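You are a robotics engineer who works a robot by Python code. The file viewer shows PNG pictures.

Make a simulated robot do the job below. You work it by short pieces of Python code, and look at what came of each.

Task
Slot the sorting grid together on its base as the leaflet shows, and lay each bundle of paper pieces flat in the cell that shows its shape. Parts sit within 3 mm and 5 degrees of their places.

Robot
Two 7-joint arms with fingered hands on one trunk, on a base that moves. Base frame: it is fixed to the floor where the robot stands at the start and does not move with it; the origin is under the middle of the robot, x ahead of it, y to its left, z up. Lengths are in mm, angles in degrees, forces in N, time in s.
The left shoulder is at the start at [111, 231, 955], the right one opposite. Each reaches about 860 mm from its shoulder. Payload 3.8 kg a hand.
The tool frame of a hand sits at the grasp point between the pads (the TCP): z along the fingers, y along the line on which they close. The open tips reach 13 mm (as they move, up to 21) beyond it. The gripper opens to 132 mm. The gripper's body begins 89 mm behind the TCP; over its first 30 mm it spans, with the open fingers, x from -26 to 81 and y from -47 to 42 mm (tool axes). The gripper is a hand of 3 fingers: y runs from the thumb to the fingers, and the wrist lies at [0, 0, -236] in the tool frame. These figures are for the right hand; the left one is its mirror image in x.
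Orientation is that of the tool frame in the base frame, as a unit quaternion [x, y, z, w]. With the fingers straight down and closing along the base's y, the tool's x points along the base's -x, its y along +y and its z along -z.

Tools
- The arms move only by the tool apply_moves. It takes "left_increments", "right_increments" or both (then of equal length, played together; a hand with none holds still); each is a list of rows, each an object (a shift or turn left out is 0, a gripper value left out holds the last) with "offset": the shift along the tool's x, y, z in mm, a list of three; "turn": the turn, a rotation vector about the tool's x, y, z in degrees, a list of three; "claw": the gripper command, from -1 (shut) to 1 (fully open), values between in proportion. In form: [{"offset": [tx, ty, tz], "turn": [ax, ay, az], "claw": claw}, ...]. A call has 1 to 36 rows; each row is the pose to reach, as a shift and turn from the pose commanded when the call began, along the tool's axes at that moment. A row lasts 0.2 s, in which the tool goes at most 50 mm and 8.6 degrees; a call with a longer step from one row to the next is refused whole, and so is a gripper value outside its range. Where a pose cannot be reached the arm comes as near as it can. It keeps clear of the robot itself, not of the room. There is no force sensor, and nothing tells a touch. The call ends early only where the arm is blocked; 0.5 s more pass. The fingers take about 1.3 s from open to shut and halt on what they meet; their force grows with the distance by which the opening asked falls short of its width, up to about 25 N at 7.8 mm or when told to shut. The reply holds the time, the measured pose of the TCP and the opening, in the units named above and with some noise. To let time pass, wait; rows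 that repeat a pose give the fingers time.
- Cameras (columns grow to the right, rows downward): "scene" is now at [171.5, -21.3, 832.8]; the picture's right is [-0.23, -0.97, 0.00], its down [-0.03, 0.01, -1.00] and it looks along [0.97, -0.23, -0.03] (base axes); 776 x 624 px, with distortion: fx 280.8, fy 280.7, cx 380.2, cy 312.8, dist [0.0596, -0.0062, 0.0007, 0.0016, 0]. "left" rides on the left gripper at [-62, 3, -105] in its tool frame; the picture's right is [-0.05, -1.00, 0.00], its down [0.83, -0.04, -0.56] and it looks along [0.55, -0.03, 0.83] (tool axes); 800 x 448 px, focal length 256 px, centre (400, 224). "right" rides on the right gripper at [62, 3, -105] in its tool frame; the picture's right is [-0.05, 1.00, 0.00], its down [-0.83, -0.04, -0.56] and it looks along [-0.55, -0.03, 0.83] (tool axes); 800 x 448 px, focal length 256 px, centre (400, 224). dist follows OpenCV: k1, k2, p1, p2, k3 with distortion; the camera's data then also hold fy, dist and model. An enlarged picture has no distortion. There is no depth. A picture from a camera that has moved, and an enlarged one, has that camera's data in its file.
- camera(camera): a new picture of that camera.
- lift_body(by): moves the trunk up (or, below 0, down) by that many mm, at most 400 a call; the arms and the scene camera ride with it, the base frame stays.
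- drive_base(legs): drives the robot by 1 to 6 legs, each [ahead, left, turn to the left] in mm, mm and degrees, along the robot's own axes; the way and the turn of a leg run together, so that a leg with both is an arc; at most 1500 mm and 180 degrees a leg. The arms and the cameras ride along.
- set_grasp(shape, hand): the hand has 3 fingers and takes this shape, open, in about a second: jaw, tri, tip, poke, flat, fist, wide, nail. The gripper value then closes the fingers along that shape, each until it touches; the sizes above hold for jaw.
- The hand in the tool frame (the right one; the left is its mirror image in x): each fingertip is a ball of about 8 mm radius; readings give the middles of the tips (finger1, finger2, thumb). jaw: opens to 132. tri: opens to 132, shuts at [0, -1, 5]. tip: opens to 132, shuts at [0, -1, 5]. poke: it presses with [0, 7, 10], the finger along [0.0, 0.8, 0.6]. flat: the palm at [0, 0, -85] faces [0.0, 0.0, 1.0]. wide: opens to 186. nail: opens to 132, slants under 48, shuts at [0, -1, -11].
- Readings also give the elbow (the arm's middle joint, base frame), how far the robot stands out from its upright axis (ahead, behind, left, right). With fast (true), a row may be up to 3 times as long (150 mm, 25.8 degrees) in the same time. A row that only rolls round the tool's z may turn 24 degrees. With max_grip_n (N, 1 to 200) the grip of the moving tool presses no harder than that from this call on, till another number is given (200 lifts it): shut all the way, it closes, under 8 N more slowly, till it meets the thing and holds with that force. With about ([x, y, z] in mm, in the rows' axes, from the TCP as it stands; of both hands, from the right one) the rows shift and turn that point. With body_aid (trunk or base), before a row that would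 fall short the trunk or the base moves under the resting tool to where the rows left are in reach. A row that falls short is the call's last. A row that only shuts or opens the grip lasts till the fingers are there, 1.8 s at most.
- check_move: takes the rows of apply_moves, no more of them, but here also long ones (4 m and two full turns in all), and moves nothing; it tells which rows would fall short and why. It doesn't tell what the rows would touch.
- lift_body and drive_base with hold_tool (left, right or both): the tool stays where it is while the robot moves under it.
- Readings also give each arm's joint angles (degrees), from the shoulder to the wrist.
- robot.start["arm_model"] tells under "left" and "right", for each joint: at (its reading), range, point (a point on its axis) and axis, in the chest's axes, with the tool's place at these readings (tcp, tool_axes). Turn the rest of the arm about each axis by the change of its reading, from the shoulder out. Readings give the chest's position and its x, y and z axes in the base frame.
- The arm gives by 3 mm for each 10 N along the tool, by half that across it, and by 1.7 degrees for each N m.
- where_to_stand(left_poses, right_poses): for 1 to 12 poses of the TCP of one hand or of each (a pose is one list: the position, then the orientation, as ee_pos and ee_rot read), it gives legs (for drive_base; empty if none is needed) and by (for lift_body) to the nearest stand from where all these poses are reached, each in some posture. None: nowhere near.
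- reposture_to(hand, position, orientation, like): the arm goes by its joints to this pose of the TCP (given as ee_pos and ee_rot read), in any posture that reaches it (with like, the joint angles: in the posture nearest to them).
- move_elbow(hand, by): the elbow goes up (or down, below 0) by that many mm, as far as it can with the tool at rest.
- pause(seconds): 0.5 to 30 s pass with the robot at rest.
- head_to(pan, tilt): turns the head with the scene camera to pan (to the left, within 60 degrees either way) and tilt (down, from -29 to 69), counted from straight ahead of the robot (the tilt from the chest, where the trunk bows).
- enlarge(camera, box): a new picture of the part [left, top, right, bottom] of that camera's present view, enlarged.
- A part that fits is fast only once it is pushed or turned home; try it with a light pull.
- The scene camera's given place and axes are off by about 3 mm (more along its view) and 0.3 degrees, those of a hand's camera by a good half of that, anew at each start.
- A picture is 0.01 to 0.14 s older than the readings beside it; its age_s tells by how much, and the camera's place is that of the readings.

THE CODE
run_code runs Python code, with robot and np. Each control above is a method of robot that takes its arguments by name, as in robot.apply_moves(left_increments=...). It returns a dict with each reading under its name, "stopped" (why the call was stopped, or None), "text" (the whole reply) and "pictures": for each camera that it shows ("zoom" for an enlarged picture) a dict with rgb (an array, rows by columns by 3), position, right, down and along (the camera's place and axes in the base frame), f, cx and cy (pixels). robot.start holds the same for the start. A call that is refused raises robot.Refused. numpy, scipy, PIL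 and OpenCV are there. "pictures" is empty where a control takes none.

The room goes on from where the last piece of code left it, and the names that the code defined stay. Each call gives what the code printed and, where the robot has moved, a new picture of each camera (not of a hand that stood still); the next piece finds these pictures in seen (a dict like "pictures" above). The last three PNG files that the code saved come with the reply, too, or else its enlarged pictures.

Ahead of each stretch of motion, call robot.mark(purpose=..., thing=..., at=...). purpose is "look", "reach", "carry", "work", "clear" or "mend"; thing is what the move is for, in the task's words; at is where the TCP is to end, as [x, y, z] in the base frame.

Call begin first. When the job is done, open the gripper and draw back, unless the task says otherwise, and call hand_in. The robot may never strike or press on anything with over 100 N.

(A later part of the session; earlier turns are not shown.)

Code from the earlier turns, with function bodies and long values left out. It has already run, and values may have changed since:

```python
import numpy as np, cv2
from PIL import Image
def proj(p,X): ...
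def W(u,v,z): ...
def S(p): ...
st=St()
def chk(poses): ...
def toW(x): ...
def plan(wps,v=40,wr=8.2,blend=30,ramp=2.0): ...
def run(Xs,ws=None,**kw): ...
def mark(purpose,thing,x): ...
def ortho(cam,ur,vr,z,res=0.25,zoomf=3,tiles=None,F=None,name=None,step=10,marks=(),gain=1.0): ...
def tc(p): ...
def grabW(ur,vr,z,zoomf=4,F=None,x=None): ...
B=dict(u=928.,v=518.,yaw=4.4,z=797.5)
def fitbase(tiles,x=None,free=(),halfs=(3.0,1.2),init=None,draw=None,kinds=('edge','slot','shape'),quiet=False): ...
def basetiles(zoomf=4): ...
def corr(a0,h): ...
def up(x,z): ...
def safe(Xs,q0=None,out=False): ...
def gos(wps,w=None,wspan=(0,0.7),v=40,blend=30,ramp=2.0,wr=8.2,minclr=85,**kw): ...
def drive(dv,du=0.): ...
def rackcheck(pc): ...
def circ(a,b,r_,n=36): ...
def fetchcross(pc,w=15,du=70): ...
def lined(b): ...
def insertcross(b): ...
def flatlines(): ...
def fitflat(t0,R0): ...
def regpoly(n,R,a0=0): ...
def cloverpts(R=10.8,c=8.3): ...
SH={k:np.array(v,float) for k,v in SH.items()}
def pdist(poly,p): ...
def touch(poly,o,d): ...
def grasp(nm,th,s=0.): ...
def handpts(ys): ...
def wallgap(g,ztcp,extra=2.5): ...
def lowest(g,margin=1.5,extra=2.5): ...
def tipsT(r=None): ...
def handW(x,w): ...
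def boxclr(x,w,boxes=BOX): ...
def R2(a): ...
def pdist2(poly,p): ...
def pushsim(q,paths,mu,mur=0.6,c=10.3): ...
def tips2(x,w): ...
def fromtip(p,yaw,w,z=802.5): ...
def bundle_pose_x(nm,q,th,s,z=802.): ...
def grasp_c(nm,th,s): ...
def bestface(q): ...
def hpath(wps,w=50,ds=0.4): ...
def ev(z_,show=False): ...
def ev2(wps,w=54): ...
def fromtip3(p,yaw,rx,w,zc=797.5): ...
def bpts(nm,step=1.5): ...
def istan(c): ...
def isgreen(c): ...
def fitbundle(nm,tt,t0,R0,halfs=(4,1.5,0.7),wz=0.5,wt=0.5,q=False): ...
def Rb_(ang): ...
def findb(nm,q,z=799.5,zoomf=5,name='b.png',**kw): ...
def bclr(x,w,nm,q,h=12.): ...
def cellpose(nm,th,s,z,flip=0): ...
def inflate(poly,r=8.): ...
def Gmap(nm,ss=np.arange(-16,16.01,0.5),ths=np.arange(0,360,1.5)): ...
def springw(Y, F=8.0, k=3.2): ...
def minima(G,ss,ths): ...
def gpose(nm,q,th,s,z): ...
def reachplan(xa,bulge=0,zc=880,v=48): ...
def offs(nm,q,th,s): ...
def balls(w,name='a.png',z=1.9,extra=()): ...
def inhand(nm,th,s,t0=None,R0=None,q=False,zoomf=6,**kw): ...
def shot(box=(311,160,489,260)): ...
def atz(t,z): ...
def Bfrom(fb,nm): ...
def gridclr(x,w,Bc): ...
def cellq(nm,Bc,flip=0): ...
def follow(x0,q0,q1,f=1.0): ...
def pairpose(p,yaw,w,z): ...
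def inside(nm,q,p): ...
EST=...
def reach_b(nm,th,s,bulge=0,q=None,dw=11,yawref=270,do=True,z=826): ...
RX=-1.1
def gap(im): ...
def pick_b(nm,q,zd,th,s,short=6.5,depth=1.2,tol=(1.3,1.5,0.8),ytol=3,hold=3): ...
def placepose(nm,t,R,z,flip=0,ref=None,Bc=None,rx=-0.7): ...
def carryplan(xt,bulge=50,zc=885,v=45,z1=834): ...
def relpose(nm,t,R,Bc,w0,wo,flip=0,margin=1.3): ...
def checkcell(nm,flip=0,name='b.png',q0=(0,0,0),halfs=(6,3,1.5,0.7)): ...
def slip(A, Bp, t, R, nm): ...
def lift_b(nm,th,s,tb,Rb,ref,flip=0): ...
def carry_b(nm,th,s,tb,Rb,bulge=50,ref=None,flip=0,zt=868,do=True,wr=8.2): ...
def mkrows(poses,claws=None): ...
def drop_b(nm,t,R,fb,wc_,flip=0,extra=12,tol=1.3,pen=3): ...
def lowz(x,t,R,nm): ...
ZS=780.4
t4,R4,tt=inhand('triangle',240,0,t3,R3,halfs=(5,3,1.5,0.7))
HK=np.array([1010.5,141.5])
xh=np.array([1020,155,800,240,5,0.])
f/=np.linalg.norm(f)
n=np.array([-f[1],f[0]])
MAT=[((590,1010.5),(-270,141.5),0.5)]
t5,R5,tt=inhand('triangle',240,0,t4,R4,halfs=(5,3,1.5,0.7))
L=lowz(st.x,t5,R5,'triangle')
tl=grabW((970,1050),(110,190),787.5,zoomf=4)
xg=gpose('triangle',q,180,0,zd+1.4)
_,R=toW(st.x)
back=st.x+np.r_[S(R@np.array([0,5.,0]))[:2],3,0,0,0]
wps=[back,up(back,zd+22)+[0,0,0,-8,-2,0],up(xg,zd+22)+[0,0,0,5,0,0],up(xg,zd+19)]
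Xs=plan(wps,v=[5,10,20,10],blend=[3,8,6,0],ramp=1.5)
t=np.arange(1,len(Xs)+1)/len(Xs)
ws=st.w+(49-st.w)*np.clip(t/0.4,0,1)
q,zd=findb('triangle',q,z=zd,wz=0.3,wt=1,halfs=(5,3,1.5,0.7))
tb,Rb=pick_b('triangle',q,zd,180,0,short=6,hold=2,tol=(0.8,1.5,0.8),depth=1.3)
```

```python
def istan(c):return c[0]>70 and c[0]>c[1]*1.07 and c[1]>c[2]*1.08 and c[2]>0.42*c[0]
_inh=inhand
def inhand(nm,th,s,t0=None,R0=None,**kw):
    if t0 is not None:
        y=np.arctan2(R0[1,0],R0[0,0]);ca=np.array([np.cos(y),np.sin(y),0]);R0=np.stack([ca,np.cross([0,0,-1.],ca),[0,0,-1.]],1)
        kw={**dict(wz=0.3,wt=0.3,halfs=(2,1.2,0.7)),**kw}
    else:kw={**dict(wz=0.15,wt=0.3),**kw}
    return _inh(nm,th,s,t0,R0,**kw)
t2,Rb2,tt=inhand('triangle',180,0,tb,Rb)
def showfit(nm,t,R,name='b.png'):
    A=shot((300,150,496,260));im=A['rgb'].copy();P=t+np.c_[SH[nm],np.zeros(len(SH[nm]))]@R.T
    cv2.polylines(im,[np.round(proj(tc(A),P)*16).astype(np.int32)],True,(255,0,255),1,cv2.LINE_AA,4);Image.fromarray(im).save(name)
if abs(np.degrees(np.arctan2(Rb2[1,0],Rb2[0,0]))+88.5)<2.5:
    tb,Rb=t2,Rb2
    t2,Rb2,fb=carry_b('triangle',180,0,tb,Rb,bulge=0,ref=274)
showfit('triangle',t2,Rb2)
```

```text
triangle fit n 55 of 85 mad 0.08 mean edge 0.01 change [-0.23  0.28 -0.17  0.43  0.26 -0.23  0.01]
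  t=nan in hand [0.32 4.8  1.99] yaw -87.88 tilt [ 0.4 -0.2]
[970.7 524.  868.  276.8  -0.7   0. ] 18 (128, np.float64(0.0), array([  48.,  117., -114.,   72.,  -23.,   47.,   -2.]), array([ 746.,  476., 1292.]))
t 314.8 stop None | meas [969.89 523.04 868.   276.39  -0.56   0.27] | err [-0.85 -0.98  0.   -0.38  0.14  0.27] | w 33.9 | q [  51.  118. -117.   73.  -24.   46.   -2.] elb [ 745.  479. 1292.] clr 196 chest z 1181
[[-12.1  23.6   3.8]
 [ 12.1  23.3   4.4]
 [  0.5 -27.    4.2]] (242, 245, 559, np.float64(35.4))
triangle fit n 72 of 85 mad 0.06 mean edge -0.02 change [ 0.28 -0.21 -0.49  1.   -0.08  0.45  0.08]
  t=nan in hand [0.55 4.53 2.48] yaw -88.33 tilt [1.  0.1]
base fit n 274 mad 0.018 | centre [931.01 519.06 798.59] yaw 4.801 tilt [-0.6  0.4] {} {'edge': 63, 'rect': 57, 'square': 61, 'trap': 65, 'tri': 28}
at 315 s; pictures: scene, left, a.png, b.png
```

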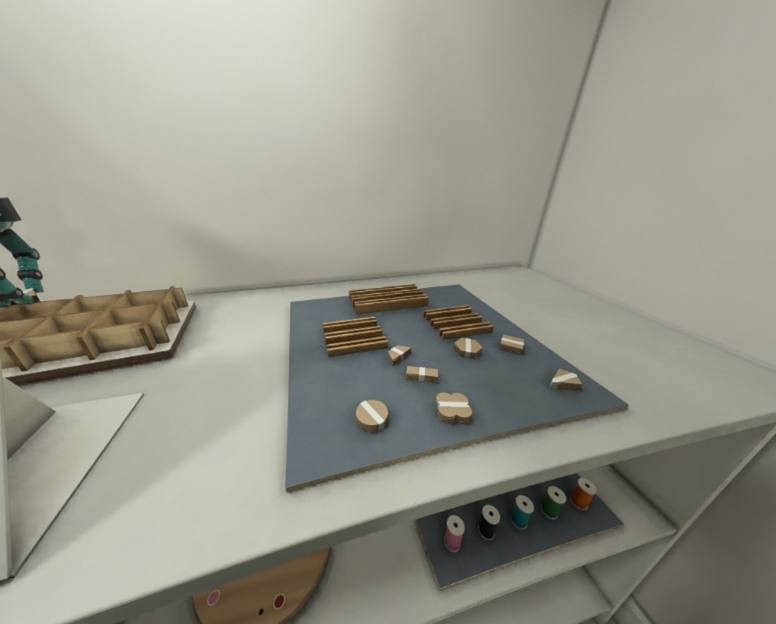

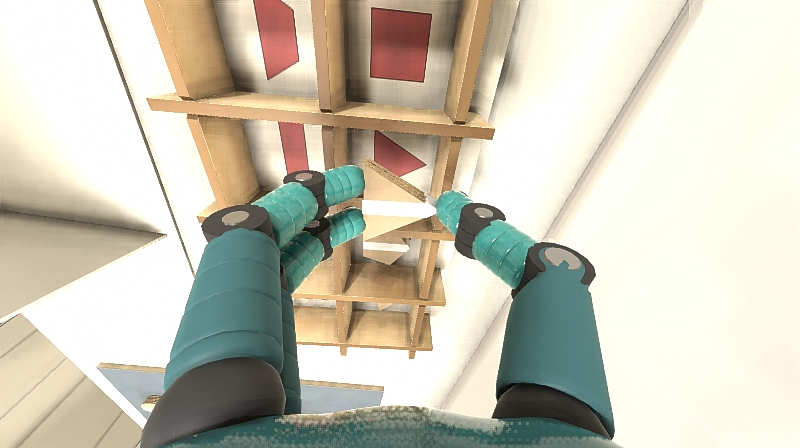

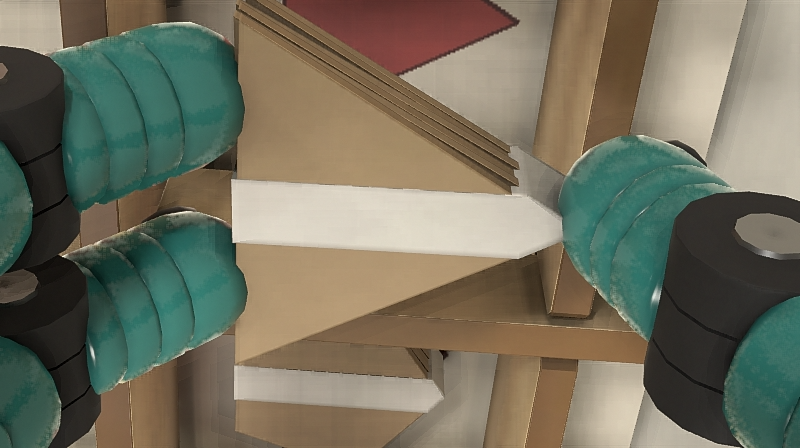

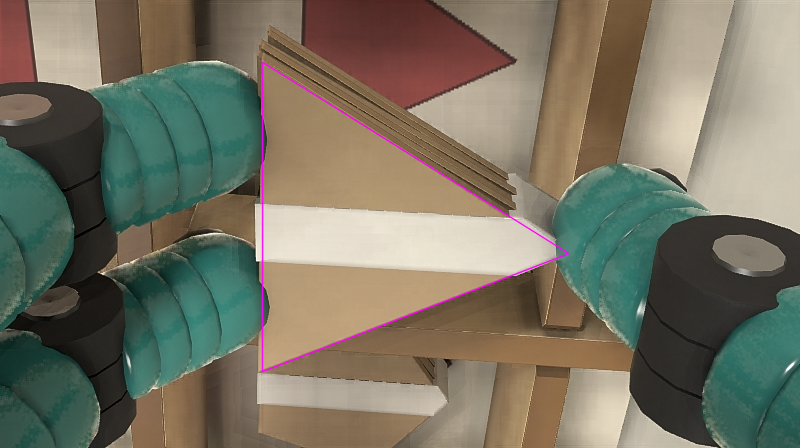

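```python
res=drop_b('triangle',atz(t2,2.1),Rb2,fb,37.5,pen=2,extra=11)
```

```text
release [969.44 522.65 852.24 276.47  -0.7    0.  ] drop 40.7
t 316.2 stop None | meas [968.25 522.08 852.8  276.39  -0.4    0.1 ] | err [-1.18 -0.57  0.56 -0.08  0.3   0.1 ] | w 33.9 | q [  51.  116. -118.   73.  -22.   44.   -3.] elb [ 749.  474. 1285.] clr 189 chest z 1181
base fit n 237 mad 0.015 | centre [932.06 519.75 798.71] yaw 4.537 tilt [-0.62  0.31] {} {'edge': 55, 'rect': 52, 'square': 45, 'trap': 62, 'tri': 23}
left [ 1.07  0.52  0.   -0.26  0.    0.  ] floor z 0.09696822940088623
t 317.7 stop None | meas [965.92 522.   851.8  276.39  -0.48   0.19] | err [-3.52 -0.65 -0.44 -0.08  0.22  0.19] | w 48.1 | q [  51.  116. -118.   73.  -22.   44.   -3.] elb [ 751.  476. 1285.] clr 189 chest z 1181
base fit n 243 mad 0.019 | centre [932.19 519.7  799.65] yaw 4.543 tilt [-0.62  0.32] {} {'circle': 5, 'edge': 52, 'rect': 46, 'square': 62, 'trap': 62, 'tri': 16}
triangle fit n 80 of 85 mad 0.06 mean edge -0.04 change [-0.93 -6.35 -0.16  0.1   0.06  3.55  0.03]
triangle at [965.65 515.99 810.32] angle 8.10
==> triangle off a,b [-0.93 -6.35] turn 3.6 top 11.0
at 318 s; pictures: scene, left, b.png
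```

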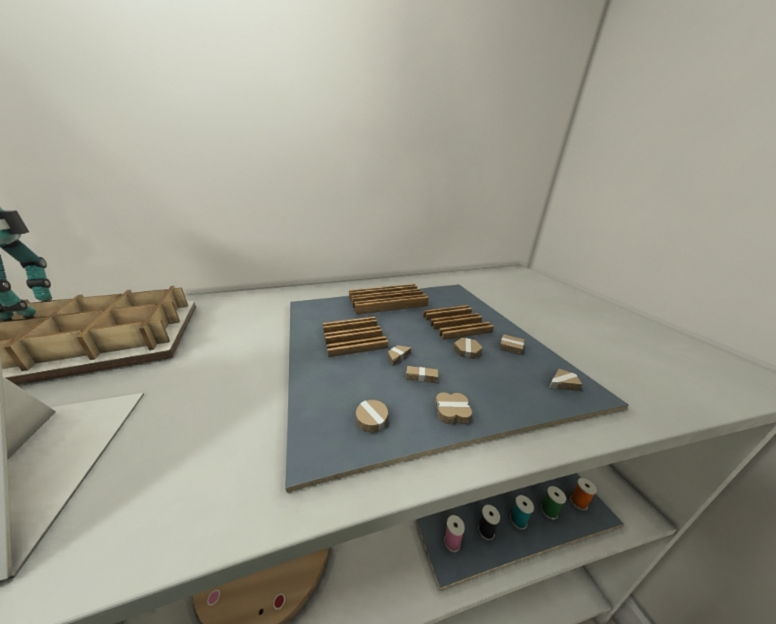

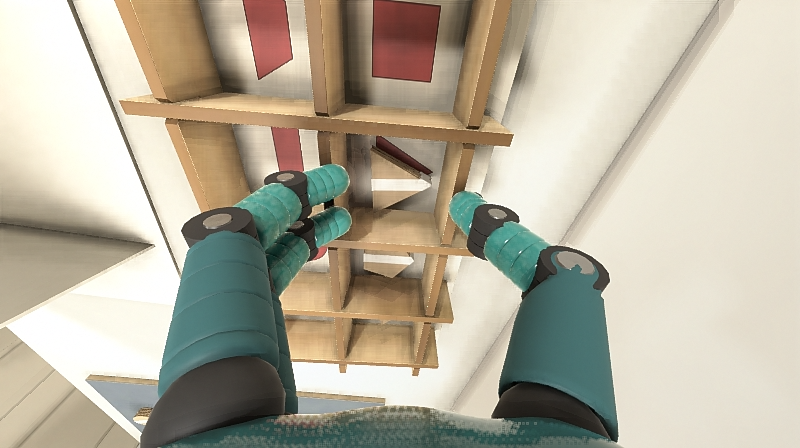

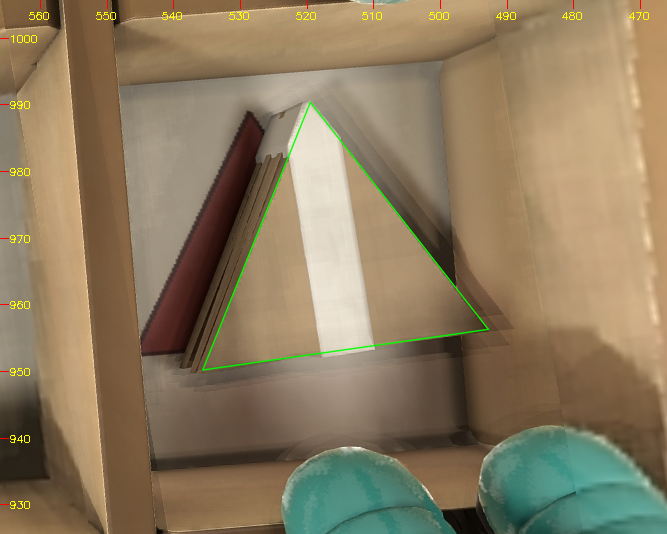

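```python
RES={'diamond':(5.3,6.75,-15.8),'pentagon':(-1.6,-0.9,-0.3),'triangle':(-0.93,-6.35,3.6)}
B.update(u=931.8,v=519.7,z=799.0,yaw=4.6)
EST['square']=(730.5,-218.5,45.5)
reach_b('square',180,0,bulge=60,yawref=300,do=False)
reach_b('square',90,0,bulge=60,yawref=230,do=False)
```

```text
square [ 730.3 -218.7  826.   315.5    0.     0. ] 21 (135, np.float64(0.0), array([ 81.,  33., -73.,  45., -95.,  79., 135.]), array([ 696.,   72., 1124.])) grid clr 4.4
square [ 730.3 -218.3  826.   225.5    0.     0. ] 21 (139, np.float64(0.0), array([ 81.,  33., -75.,  45., -93.,  78.,  45.]), array([ 697.,   72., 1127.])) grid clr 4.4
at 318 s; pictures: none, as the robot has not moved
```

```python
q,zd=reach_b('square',180,0,bulge=60,yawref=300)
```

```text
square [ 730.3 -218.7  826.   315.5    0.     0. ] 21 (135, np.float64(0.0), array([ 81.,  33., -73.,  45., -95.,  79., 135.]), array([ 696.,   72., 1124.])) grid clr 4.4
t 322.4 stop None | meas [ 724.97 -219.63  826.3   315.03    0.01    0.26] | err [-5.32 -0.91  0.3  -0.47  0.01  0.26] | w 43.4 | q [ 81.  33. -75.  46. -94.  78. 136.] elb [ 696.   70. 1129.] clr 214 chest z 1182
square fit n 90 of 90 mad 0.04 mean edge 0.00 change [ 1.94 -2.22  0.42  0.05  0.06  0.82  0.02]
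square at [ 733.44 -218.67  799.92] angle 46.32
at 322 s; pictures: scene, left, b.png
```

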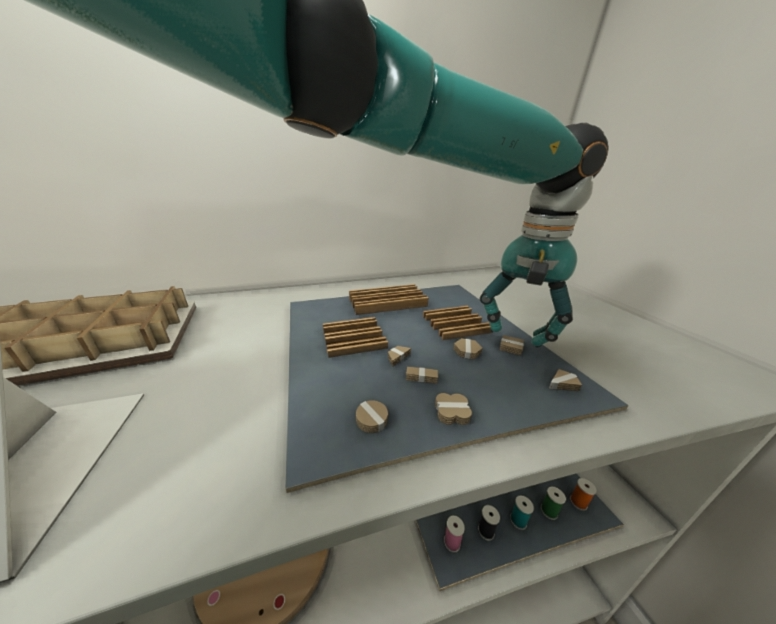

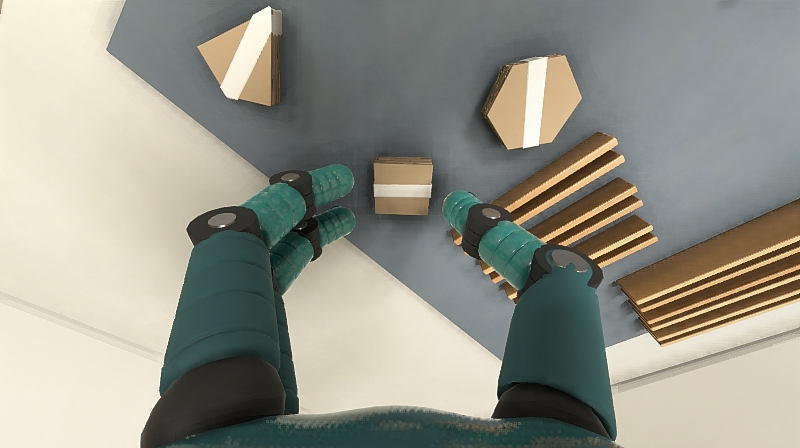

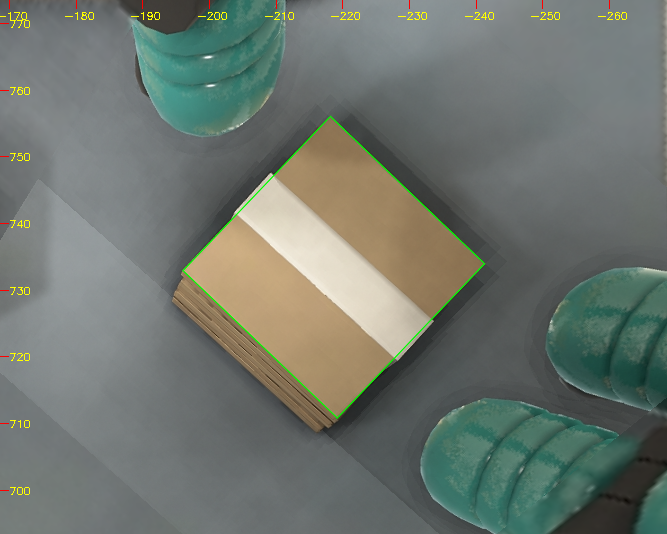

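```python
tb,Rb=pick_b('square',q+[-0.5,0,0],zd-0.6,180,0,short=6.5,hold=2,tol=(1.0,1.3,0.8),ytol=0.8,depth=1.3)
if abs(tb[0])<2.5 and tb[2]<2.7:
    t2,Rb2=lift_b('square',180,0,tb,Rb,274)
    carry_b('square',180,0,t2,Rb2,bulge=60,ref=274,do=False)
```

```text
t 323.8 stop None | meas [ 728.47 -218.28  802.4   316.31   -0.86    0.33] | err [-4.27  0.61  1.78 -0.01  0.24  0.33] | w 43.4 | q [ 79.  32. -75.  43. -94.  75. 134.] elb [ 694.   72. 1116.] clr 212 chest z 1182
square fit n 90 of 90 mad 0.05 mean edge -0.01 change [-0.31 -0.04 -0.99  0.22  0.05 -0.19  0.02]
square at [ 732.75 -218.92  798.33] angle 46.13
left to go (tool) [0.04 0.29 1.  ] yaw -0.2
open gap (194, 202, 584, np.float64(43.4))
t 325.7 stop None | meas [ 729.67 -218.64  801.9   315.85   -0.97    0.13] | err [-2.88  0.5   2.27 -0.28  0.13  0.13] | w 30.6 | q [ 79.  31. -75.  42. -94.  75. 133.] elb [ 689.   70. 1114.] clr 213 chest z 1182
[[-12.1  19.    3.7]
 [ 11.8  18.6   4.6]
 [  0.3 -24.7   2.8]] gap (285, 283, 543, np.float64(29.1)) contact 31.999999999999403
square fit n 73 of 90 mad 0.08 mean edge 0.00 change [ 2.21 -0.24  0.65  0.3  -0.23 -1.99  0.04]
  t=nan in hand [ 0.24 -2.51  1.25] yaw -88.01 tilt [0.3 0.2]
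t 327.1 stop None | meas [ 727.19 -218.55  821.1   315.7    -1.13    0.08] | err [-5.35  0.59  1.47 -0.43 -0.03  0.08] | w 30.3 | q [ 80.  33. -75.  46. -93.  76. 135.] elb [ 697.   74. 1123.] clr 212 chest z 1182
[[-12.1  19.    3.7]
 [ 11.8  18.6   4.6]
 [  0.3 -24.7   2.8]] (285, 284, 542, np.float64(28.9)) (285, 283, 542, np.float64(29.0)) slip px (0.997, 0)
square fit n 72 of 90 mad 0.09 mean edge 0.00 change [-0.07  0.09  0.04  0.35 -0.14 -0.15  0.04]
  t=nan in hand [ 0.15 -2.44  1.21] yaw -87.86 tilt [0.3 0.2]
[957.9 590.  868.  276.7  -0.7   0. ] 24 (141, np.float64(0.0), array([  55.,  116., -134.,   65.,   -7.,   49.,  -19.]), array([ 747.,  480., 1282.]))
at 327 s; pictures: scene, left, b.png, a.png
```

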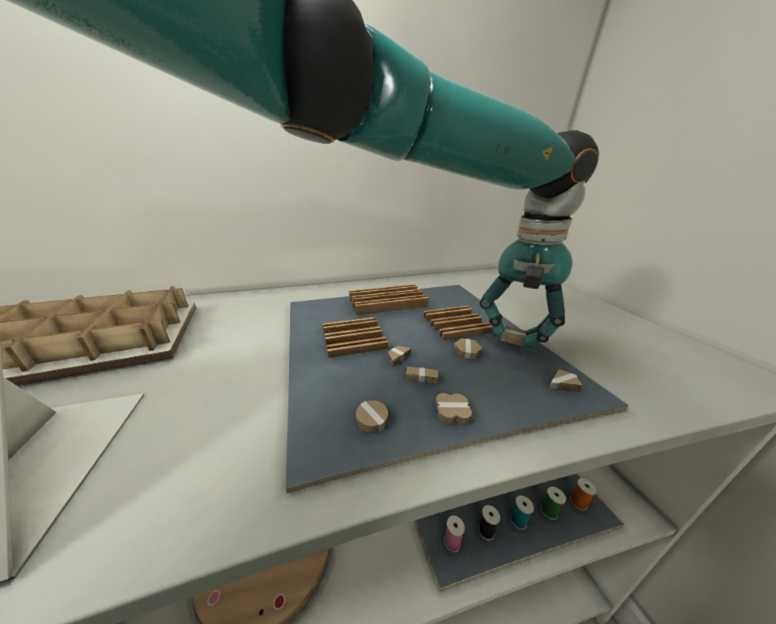

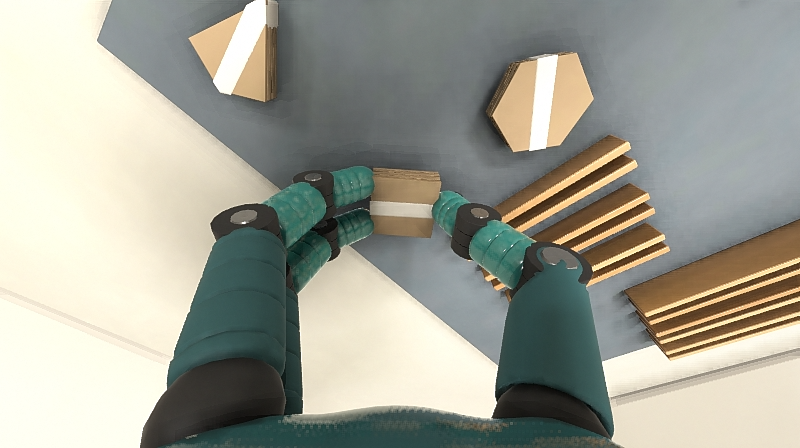

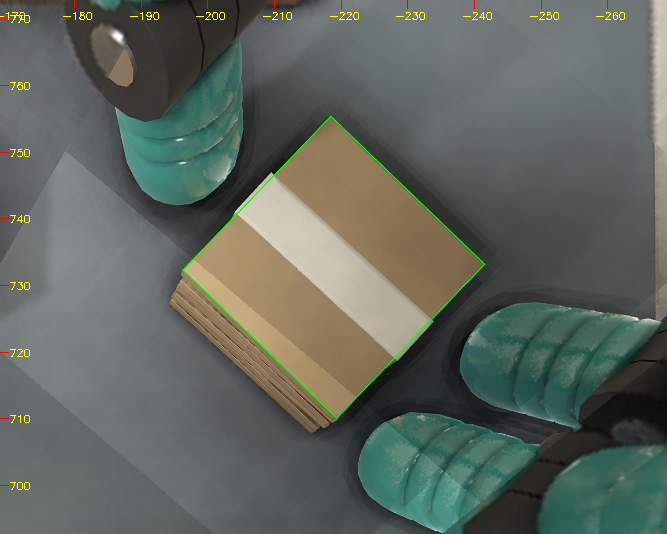

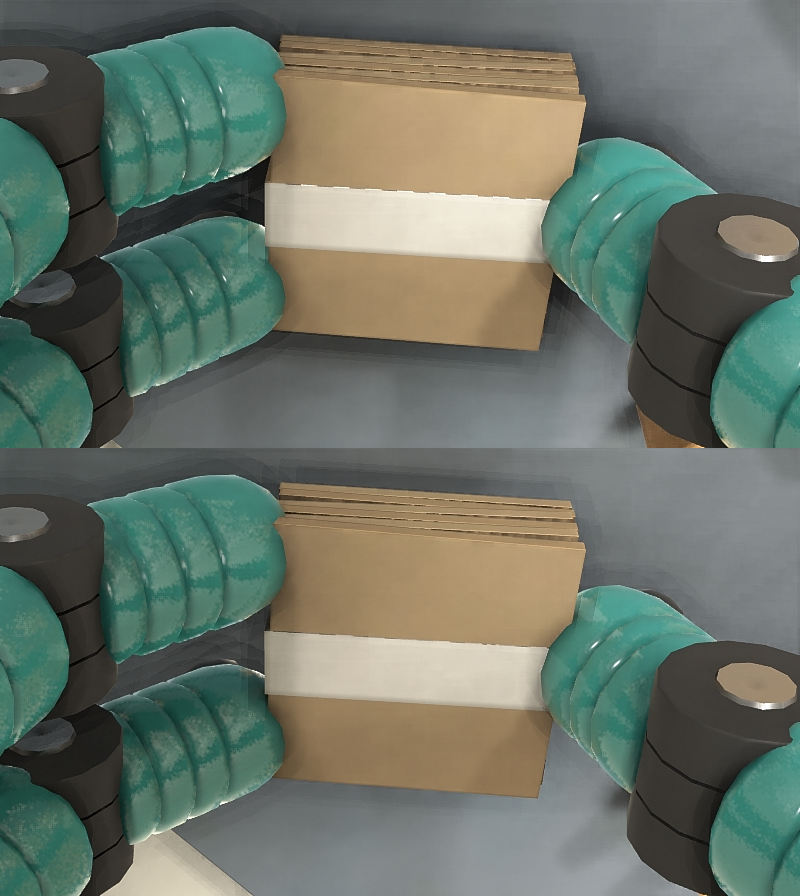

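```python
tb,Rb=t2,Rb2
t2,Rb2,fb=carry_b('square',180,0,tb,Rb,bulge=60,ref=274)
if np.linalg.norm((atz(t2,tb[2])-tb)[:2])<2 and len(fb['e'])>80:
    res=drop_b('square',atz(t2,tb[2]+0.2)+[0,0.4,0],Rb2,fb,32,pen=3,extra=12,tol=1.0)
```

```text
[957.9 590.  868.  276.7  -0.7   0. ] 24 (141, np.float64(0.0), array([  55.,  116., -134.,   65.,   -7.,   49.,  -19.]), array([ 747.,  480., 1282.]))
t 332.4 stop None | meas [958.2  589.66 866.2  276.38  -0.58  -0.22] | err [ 0.34 -0.38 -1.8  -0.35  0.12 -0.22] | w 30.3 | q [  53.  116. -132.   66.   -7.   48.  -19.] elb [ 744.  481. 1284.] clr 189 chest z 1182
[[-12.1  19.    3.7]
 [ 11.8  18.6   4.6]
 [ -0.1 -23.8   3.1]] (285, 284, 540, np.float64(28.7))
square fit n 75 of 90 mad 0.07 mean edge -0.02 change [ 0.   -0.46 -0.59  0.44 -0.16  0.35  0.01]
  t=nan in hand [ 0.61 -2.43  1.8 ] yaw -88.21 tilt [0.4 0.2]
base fit n 214 mad 0.024 | centre [931.54 519.64 799.53] yaw 4.774 tilt [-0.61  0.06] {} {'edge': 64, 'kite': 71, 'square': 16, 'trap': 63}
release [957.79 590.35 853.74 276.57  -0.7    0.  ] drop 41.9
t 333.5 stop None | meas [957.48 589.71 853.   276.47  -0.49  -0.14] | err [-0.31 -0.64 -0.74 -0.1   0.21 -0.14] | w 30.3 | q [  53.  114. -135.   65.   -3.   46.  -22.] elb [ 753.  473. 1277.] clr 182 chest z 1182
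base fit n 188 mad 0.021 | centre [931.53 518.73 798.8 ] yaw 4.603 tilt [-0.71  0.02] {} {'edge': 62, 'kite': 67, 'square': 4, 'trap': 55}
left [ 0.2  -0.98  0.   -0.17  0.    0.  ] floor z -0.8450056536181592
t 334.4 stop None | meas [956.86 588.76 853.2  276.15  -0.72   0.12] | err [-1.14 -0.6  -0.54 -0.25 -0.02  0.12] | w 30.3 | q [  53.  113. -135.   65.   -2.   47.  -23.] elb [ 753.  478. 1273.] clr 182 chest z 1182
t 335.7 stop None | meas [956.82 588.96 853.3  276.15  -0.72   0.12] | err [-1.18 -0.4  -0.44 -0.25 -0.02  0.12] | w 44.8 | q [  53.  113. -135.   65.   -2.   47.  -23.] elb [ 753.  478. 1273.] clr 182 chest z 1182
base fit n 186 mad 0.021 | centre [931.81 519.63 798.9 ] yaw 4.726 tilt [-0.53  0.3 ] {} {'edge': 59, 'kite': 64, 'rect': 13, 'trap': 50}
square fit n 90 of 90 mad 0.04 mean edge 0.00 change [ 0.01 -0.2   0.01 -0.03  0.03 -0.33  0.01]
square at [960.12 590.   810.14] angle 4.39
==> square off a,b [ 0.01 -0.2 ] turn -0.3 top 11.2
at 336 s; pictures: scene, left, a.png, b.png
```

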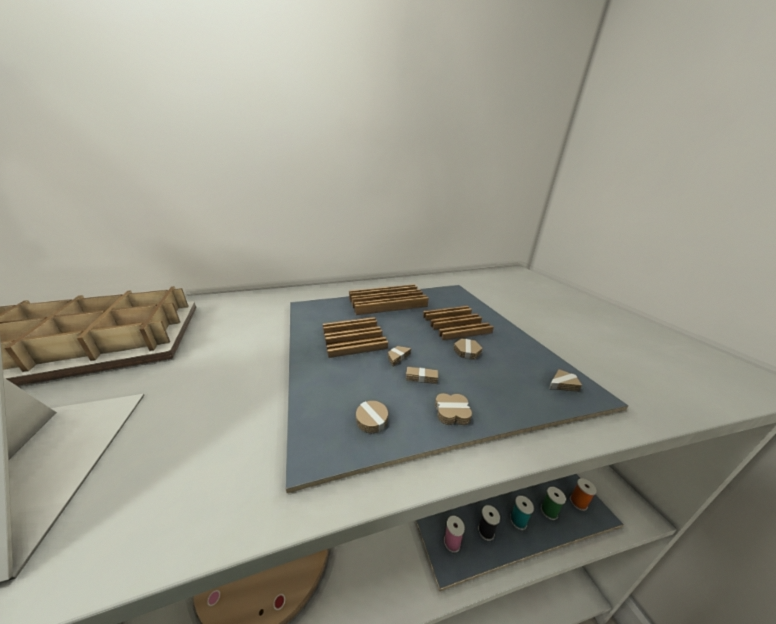

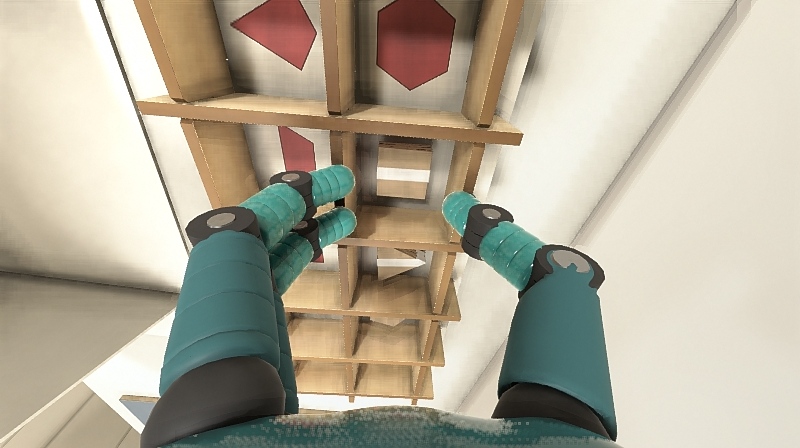

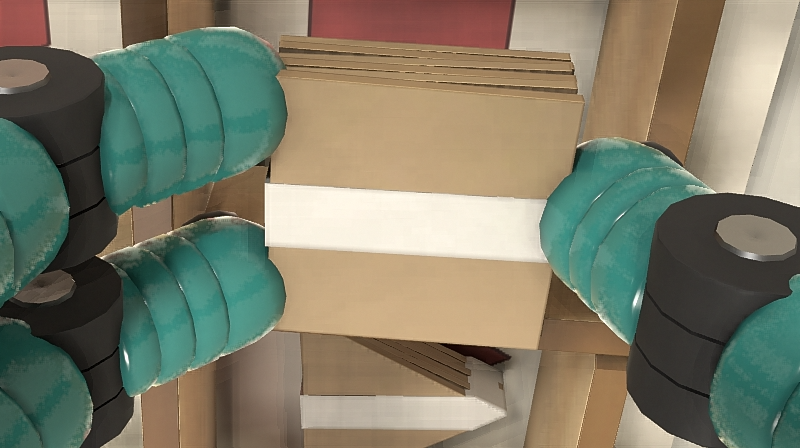

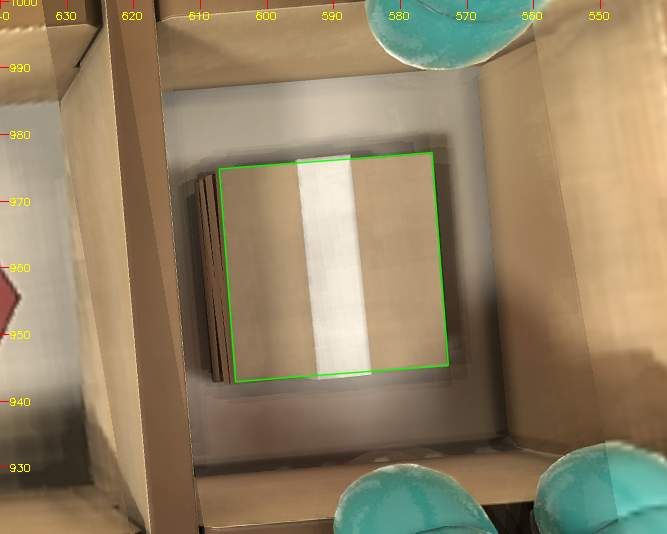

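```python
RES['square']=tuple(res[0].round(1))
EST['hexagon']=(740.5,-141.5,-29.5)
q,zd=reach_b('hexagon',180,0,bulge=60,yawref=240)
```

```text
hexagon [ 740.3 -141.4  826.   240.5    0.     0. ] 21 (132, np.float64(0.0), array([ 74.,  50., -73.,  73., -97.,  77.,  70.]), array([ 760.,  149., 1130.])) grid clr 5.5
t 340.3 stop None | meas [ 736.97 -141.27  825.3   240.42    0.09   -0.21] | err [-3.31  0.11 -0.7  -0.08  0.09 -0.21] | w 49.3 | q [  71.   48.  -68.   73. -100.   80.   70.] elb [ 758.  151. 1118.] clr 156 chest z 1181
hexagon fit n 94 of 94 mad 0.06 mean edge -0.01 change [ 1.31 -1.09 -0.53  0.08  0.05 -1.77  0.06]
hexagon at [ 741.1  -143.09  798.97] angle -31.27
at 340 s; pictures: scene, left, b.png
```

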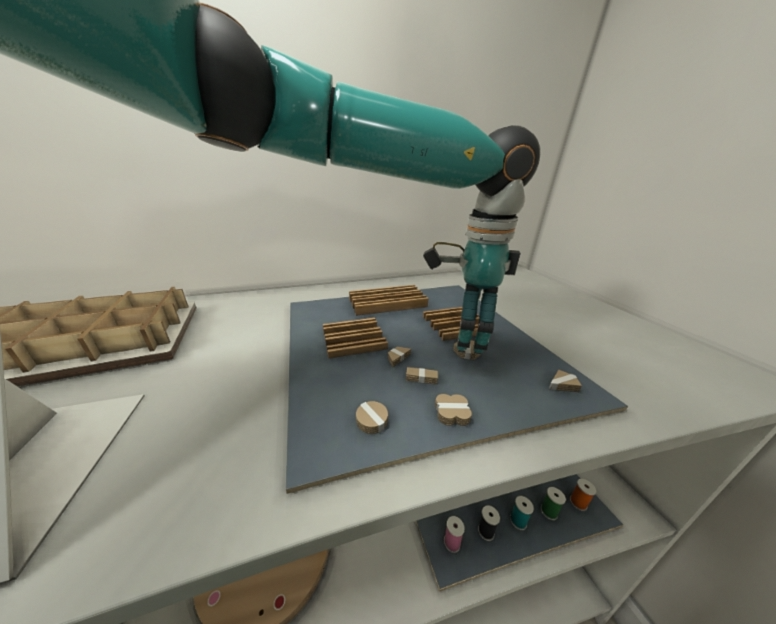

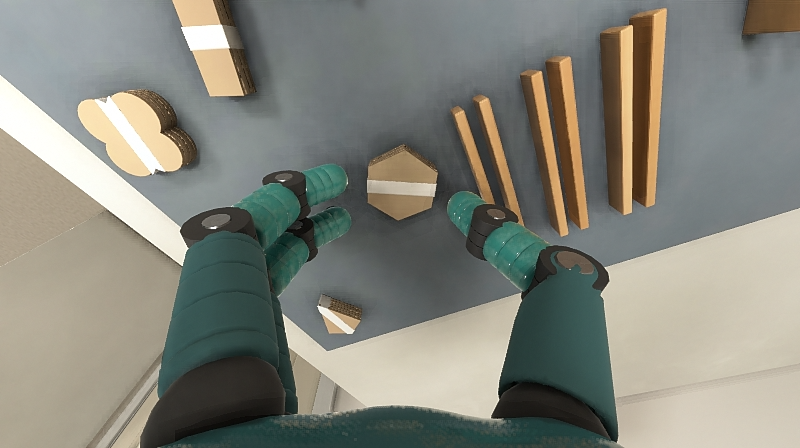

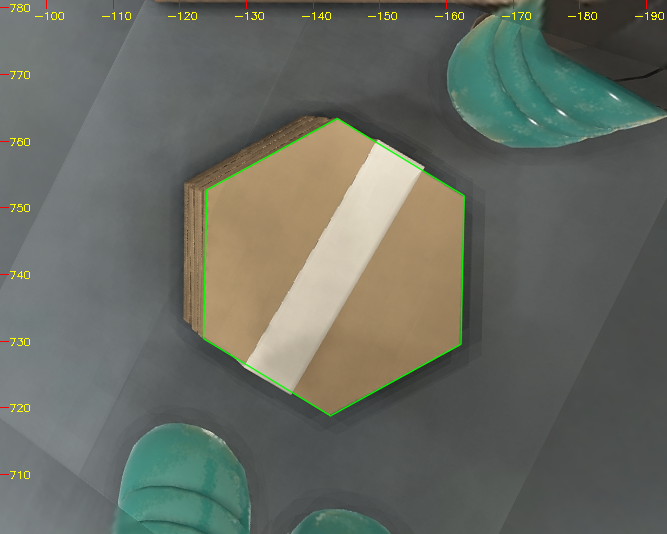

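```python
def pick_b(nm,q,zd,th,s,short=6.5,depth=1.3,tol=(1.3,1.5,0.9),ytol=2,hold=2,wdown=None):
    g=grasp_c(nm,th,s);xg=gpose(nm,q,th,s,zd+depth);xg[3]+=360*round((st.x[3]-xg[3])/360);xg[4]=RX
    gos([xg],v=10,w=wdown,wspan=(0,0.01))
    q2,z2=findb(nm,q,z=zd,wz=0.3,wt=1,halfs=(3,1.5,0.7))
    x2=gpose(nm,q2,th,s,z2+depth);x2[3]+=360*round((st.x[3]-x2[3])/360);x2[4]=RX;_,R=toW(st.x);d=R.T@(W(*x2[:3])-W(*st.x[:3]));print('left to go (tool)',d.round(2),'yaw %.1f'%(x2[3]-st.x[3]))
    wc_=g['w']-short;print('open gap',gap(shot()))
    if abs(d[0])>tol[0] or abs(d[1])>tol[1] or d[2]>tol[2] or abs(x2[3]-st.x[3])>ytol:
        x2[2]=min(max(x2[2],st.x[2]-1.2),st.x[2]);r=run([x2]*(2+hold),[None]+[wc_]*(1+hold),max_grip_n=200)
    else:r=run([st.x.copy()]*(1+hold),[wc_]*(1+hold),max_grip_n=200)
    a=shot();Image.fromarray(a['rgb']).save('a.png');print(tipsT(),'gap',gap(a),'contact',g['w']);return inhand(nm,th,s)[:2]
tb,Rb=pick_b('hexagon',q+[-0.7,0.3,0],zd-0.8,180,0,wdown=45.5,tol=(0.9,1.5,0.9))
if abs(tb[0])<2.5 and tb[2]<2.7:
    t2,Rb2=lift_b('hexagon',180,0,tb,Rb,274)
    carry_b('hexagon',180,0,t2,Rb2,bulge=60,ref=274,do=False)
```

```text
t 341.7 stop None | meas [ 736.72 -143.98  803.7   238.67   -0.56    0.13] | err [-3.47 -1.32  4.23 -0.06  0.54  0.13] | w 44.7 | q [  70.   46.  -68.   69. -100.   78.   67.] elb [ 750.  146. 1106.] clr 156 chest z 1182
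hexagon fit n 94 of 94 mad 0.08 mean edge -0.03 change [ 0.34  1.82 -2.08  0.19  0.14 -0.08  0.05]
hexagon at [ 741.64 -141.42  796.09] angle -31.34
left to go (tool) [-1.82 -0.38  2.07] yaw -0.1
open gap (187, 193, 596, np.float64(45.6))
t 343.0 stop None | meas [ 737.2  -142.86  801.1   238.42   -0.71    0.19] | err [-4.23 -1.57  2.83 -0.24  0.39  0.19] | w 35.4 | q [  70.   46.  -68.   69. -100.   78.   66.] elb [ 749.  149. 1103.] clr 155 chest z 1182
[[-12.1  23.6   5.8]
 [ 11.7  23.4   4.9]
 [ -0.8 -25.1   2.7]] gap (246, 255, 558, np.float64(34.6)) contact 38.499999999999496
hexagon fit n 82 of 94 mad 0.08 mean edge -0.01 change [ 0.82  1.53 -0.12  0.68 -0.52 -1.87  0.06]
  t=nan in hand [-1.53 -1.07  2.02] yaw -88.12 tilt [0.7 0.5]
t 344.4 stop None | meas [ 735.54 -141.78  818.8   238.57   -0.81    0.15] | err [-5.89 -0.49  0.53 -0.09  0.29  0.15] | w 34.8 | q [ 71.  48. -68.  71. -99.  80.  67.] elb [ 756.  147. 1111.] clr 155 chest z 1182
[[-12.   23.7   4.8]
 [ 12.2  23.7   4.5]
 [  0.1 -27.9   3.6]] (246, 255, 558, np.float64(34.6)) (245, 255, 567, np.float64(35.6)) slip px (0.995, -4)
hexagon fit n 73 of 94 mad 0.06 mean edge -0.05 change [ 0.49 -0.29 -1.43  0.91 -0.33  0.17  0.1 ]
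  t=nan in hand [-1.22 -1.54  3.45] yaw -88.29 tilt [0.9 0.4]
[953.5 656.5 868.  276.3  -0.7   0. ] 24 (124, np.float64(0.0), array([  37.,  105., -144.,   52.,   28.,   59.,  -41.]), array([ 768.,  468., 1240.]))
at 344 s; pictures: scene, left, b.png, a.png
```

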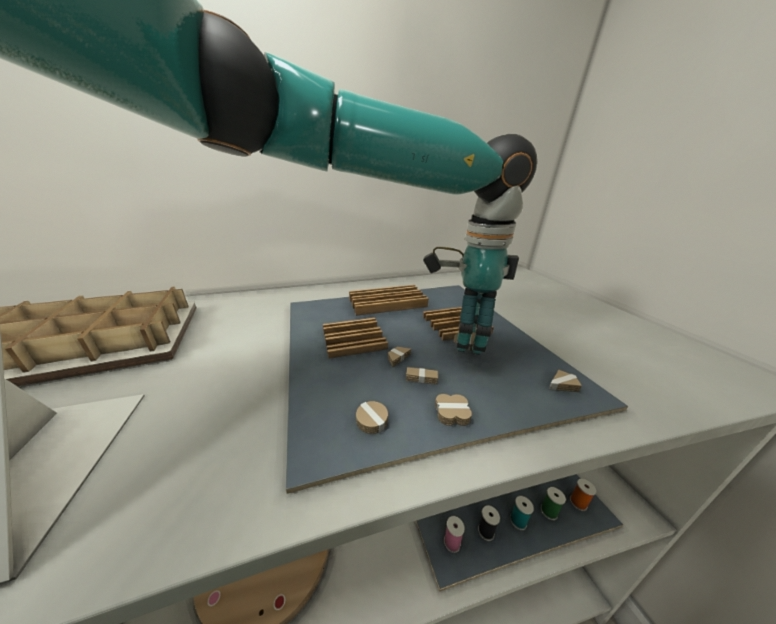

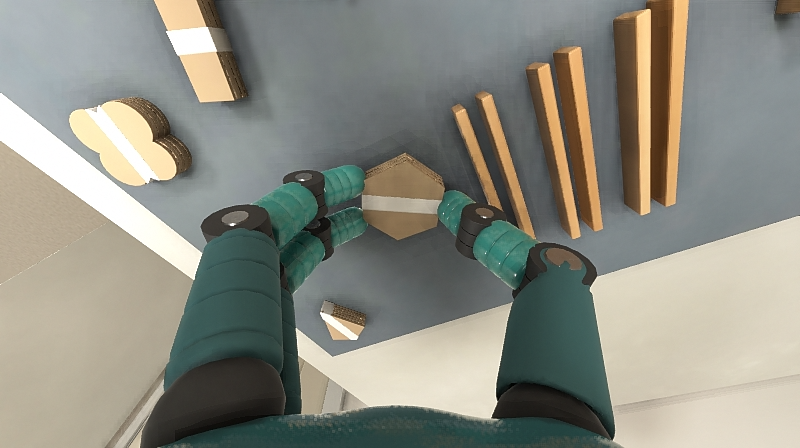

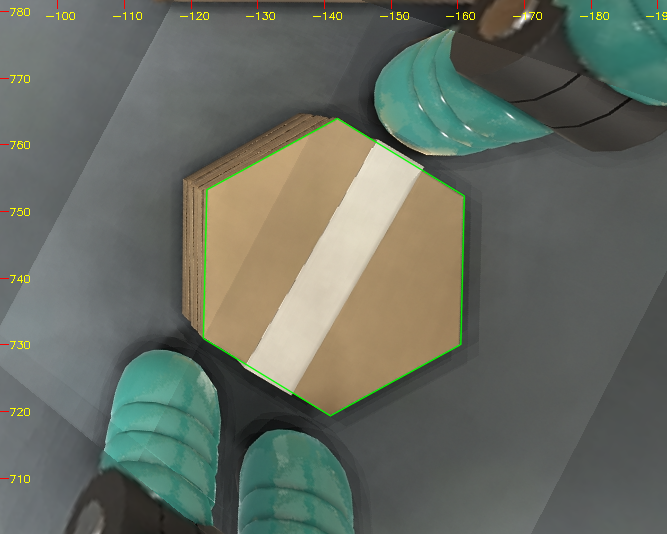

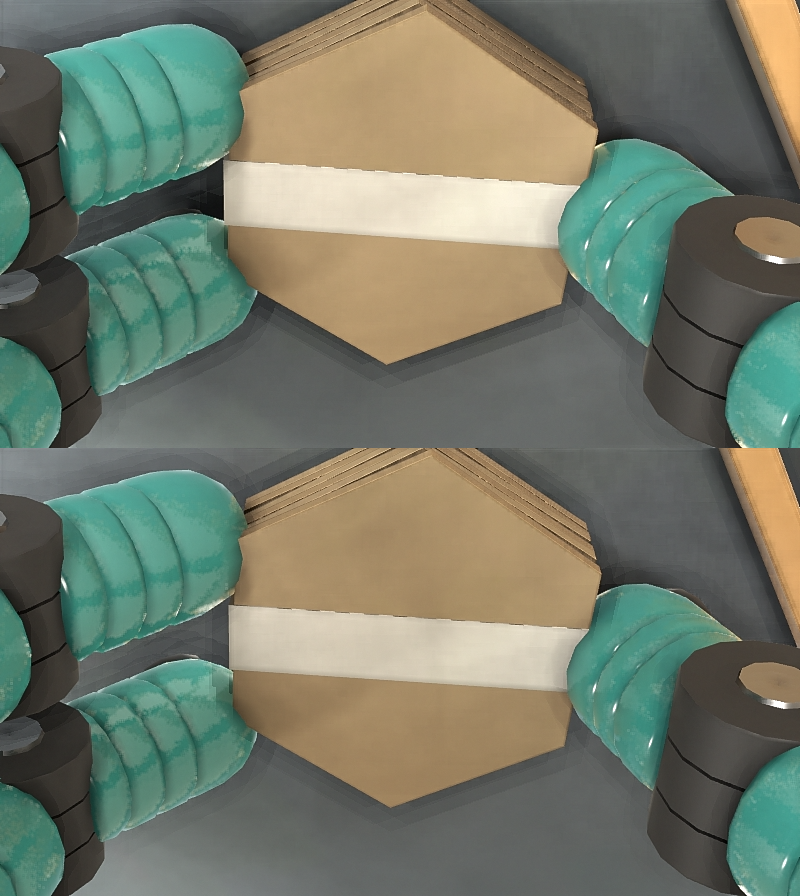

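```python
tb,Rb=atz(t2,2.8),Rb2
xt=placepose('hexagon',tb,Rb,868,ref=274);A0=shot()
xm=np.array([875,235,872,257,-0.9,0.])
wps=[up(st.x,838),np.r_[st.x[:2]+[22,62],862,st.x[3]+3,-1,0],xm]
r=gos(wps,v=[14,30,45],blend=[12,30,0]);A1=shot();print(tipsT(),gap(A0),gap(A1),slip(A0,A1,tb,Rb,'hexagon'))
Image.fromarray(np.vstack([A0['rgb'],A1['rgb']])).save('a.png')
```

```text
t 347.5 stop None | meas [871.91 235.35 872.1  256.99  -0.63   0.14] | err [-3.09  0.35  0.1  -0.01  0.27  0.14] | w 34.8 | q [ 38. 113. -66. 110. -77.  52.  56.] elb [ 762.  452. 1287.] clr 162 chest z 1182
[[-12.   23.7   4.8]
 [ 12.2  23.7   4.5]
 [  0.  -26.4   4. ]] (244, 255, 567, np.float64(35.7)) (240, 250, 567, np.float64(36.2)) (0.992, -1)
at 347 s; pictures: scene, left, a.png
```

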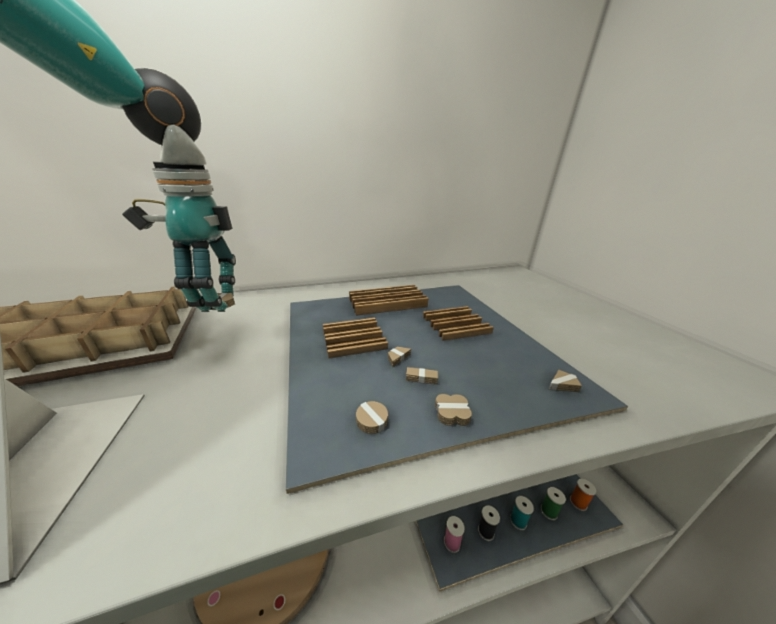

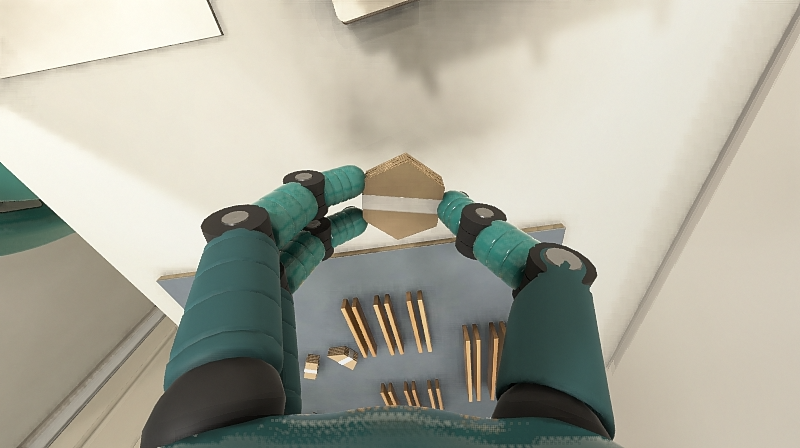

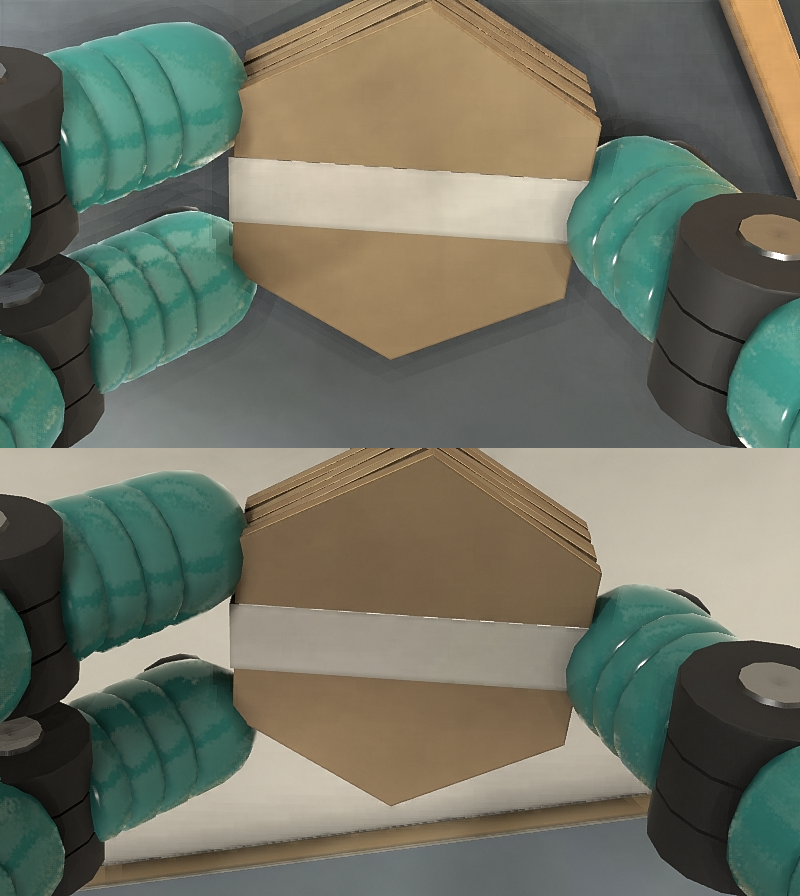

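```python
wps=[np.r_[925,420,884,266,-0.8,0],np.r_[xt[0]-4,xt[1]-45,884,xt[3]-1,xt[4:]],xt]
kw=dict(v=[45,45,22],blend=[70,25,0]);Xs=plan(wps,**kw);print(len(Xs),safe(np.vstack([Xs,up(xt,853)])),chk([toW(x) for x in np.vstack([Xs,up(xt,853)])]).split('\n')[0])
r=gos(wps,**kw);A2=shot();print(tipsT(),gap(A2),slip(A1,A2,tb,Rb,'hexagon'))
t2,Rb2,tt=inhand('hexagon',180,0,tb,Rb);fb=fitbase(basetiles(),halfs=(3,1.2))
Image.fromarray(A2['rgb']).save('a.png')
```

```text
13 (165, np.float64(0.0), array([  34.,  102., -143.,   51.,   32.,   58.,  -43.]), array([ 771.,  466., 1227.])) every row is in reach
t 350.6 stop None | meas [952.48 653.65 867.4  276.06  -0.32   0.18] | err [-1.04 -2.51 -0.6  -0.25  0.38  0.18] | w 34.5 | q [  28.  107. -131.   54.   25.   57.  -40.] elb [ 764.  472. 1245.] clr 177 chest z 1182
[[-12.   23.7   4.8]
 [ 12.2  23.7   4.5]
 [  0.  -26.4   4. ]] (241, 250, 566, np.float64(36.0)) (0.996, -2)
hexagon fit n 86 of 94 mad 0.07 mean edge -0.01 change [-0.09  0.21 -0.45  1.12 -0.06 -0.41  0.06]
  t=nan in hand [-1.8  -1.44  3.25] yaw -87.87 tilt [1.1 0.1]
base fit n 226 mad 0.027 | centre [931.48 521.22 798.69] yaw 4.743 tilt [-0.74  0.37] {} {'edge': 118, 'kite': 78, 'rect': 19, 'slot': 11}
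at 351 s; pictures: scene, left, a.png
```

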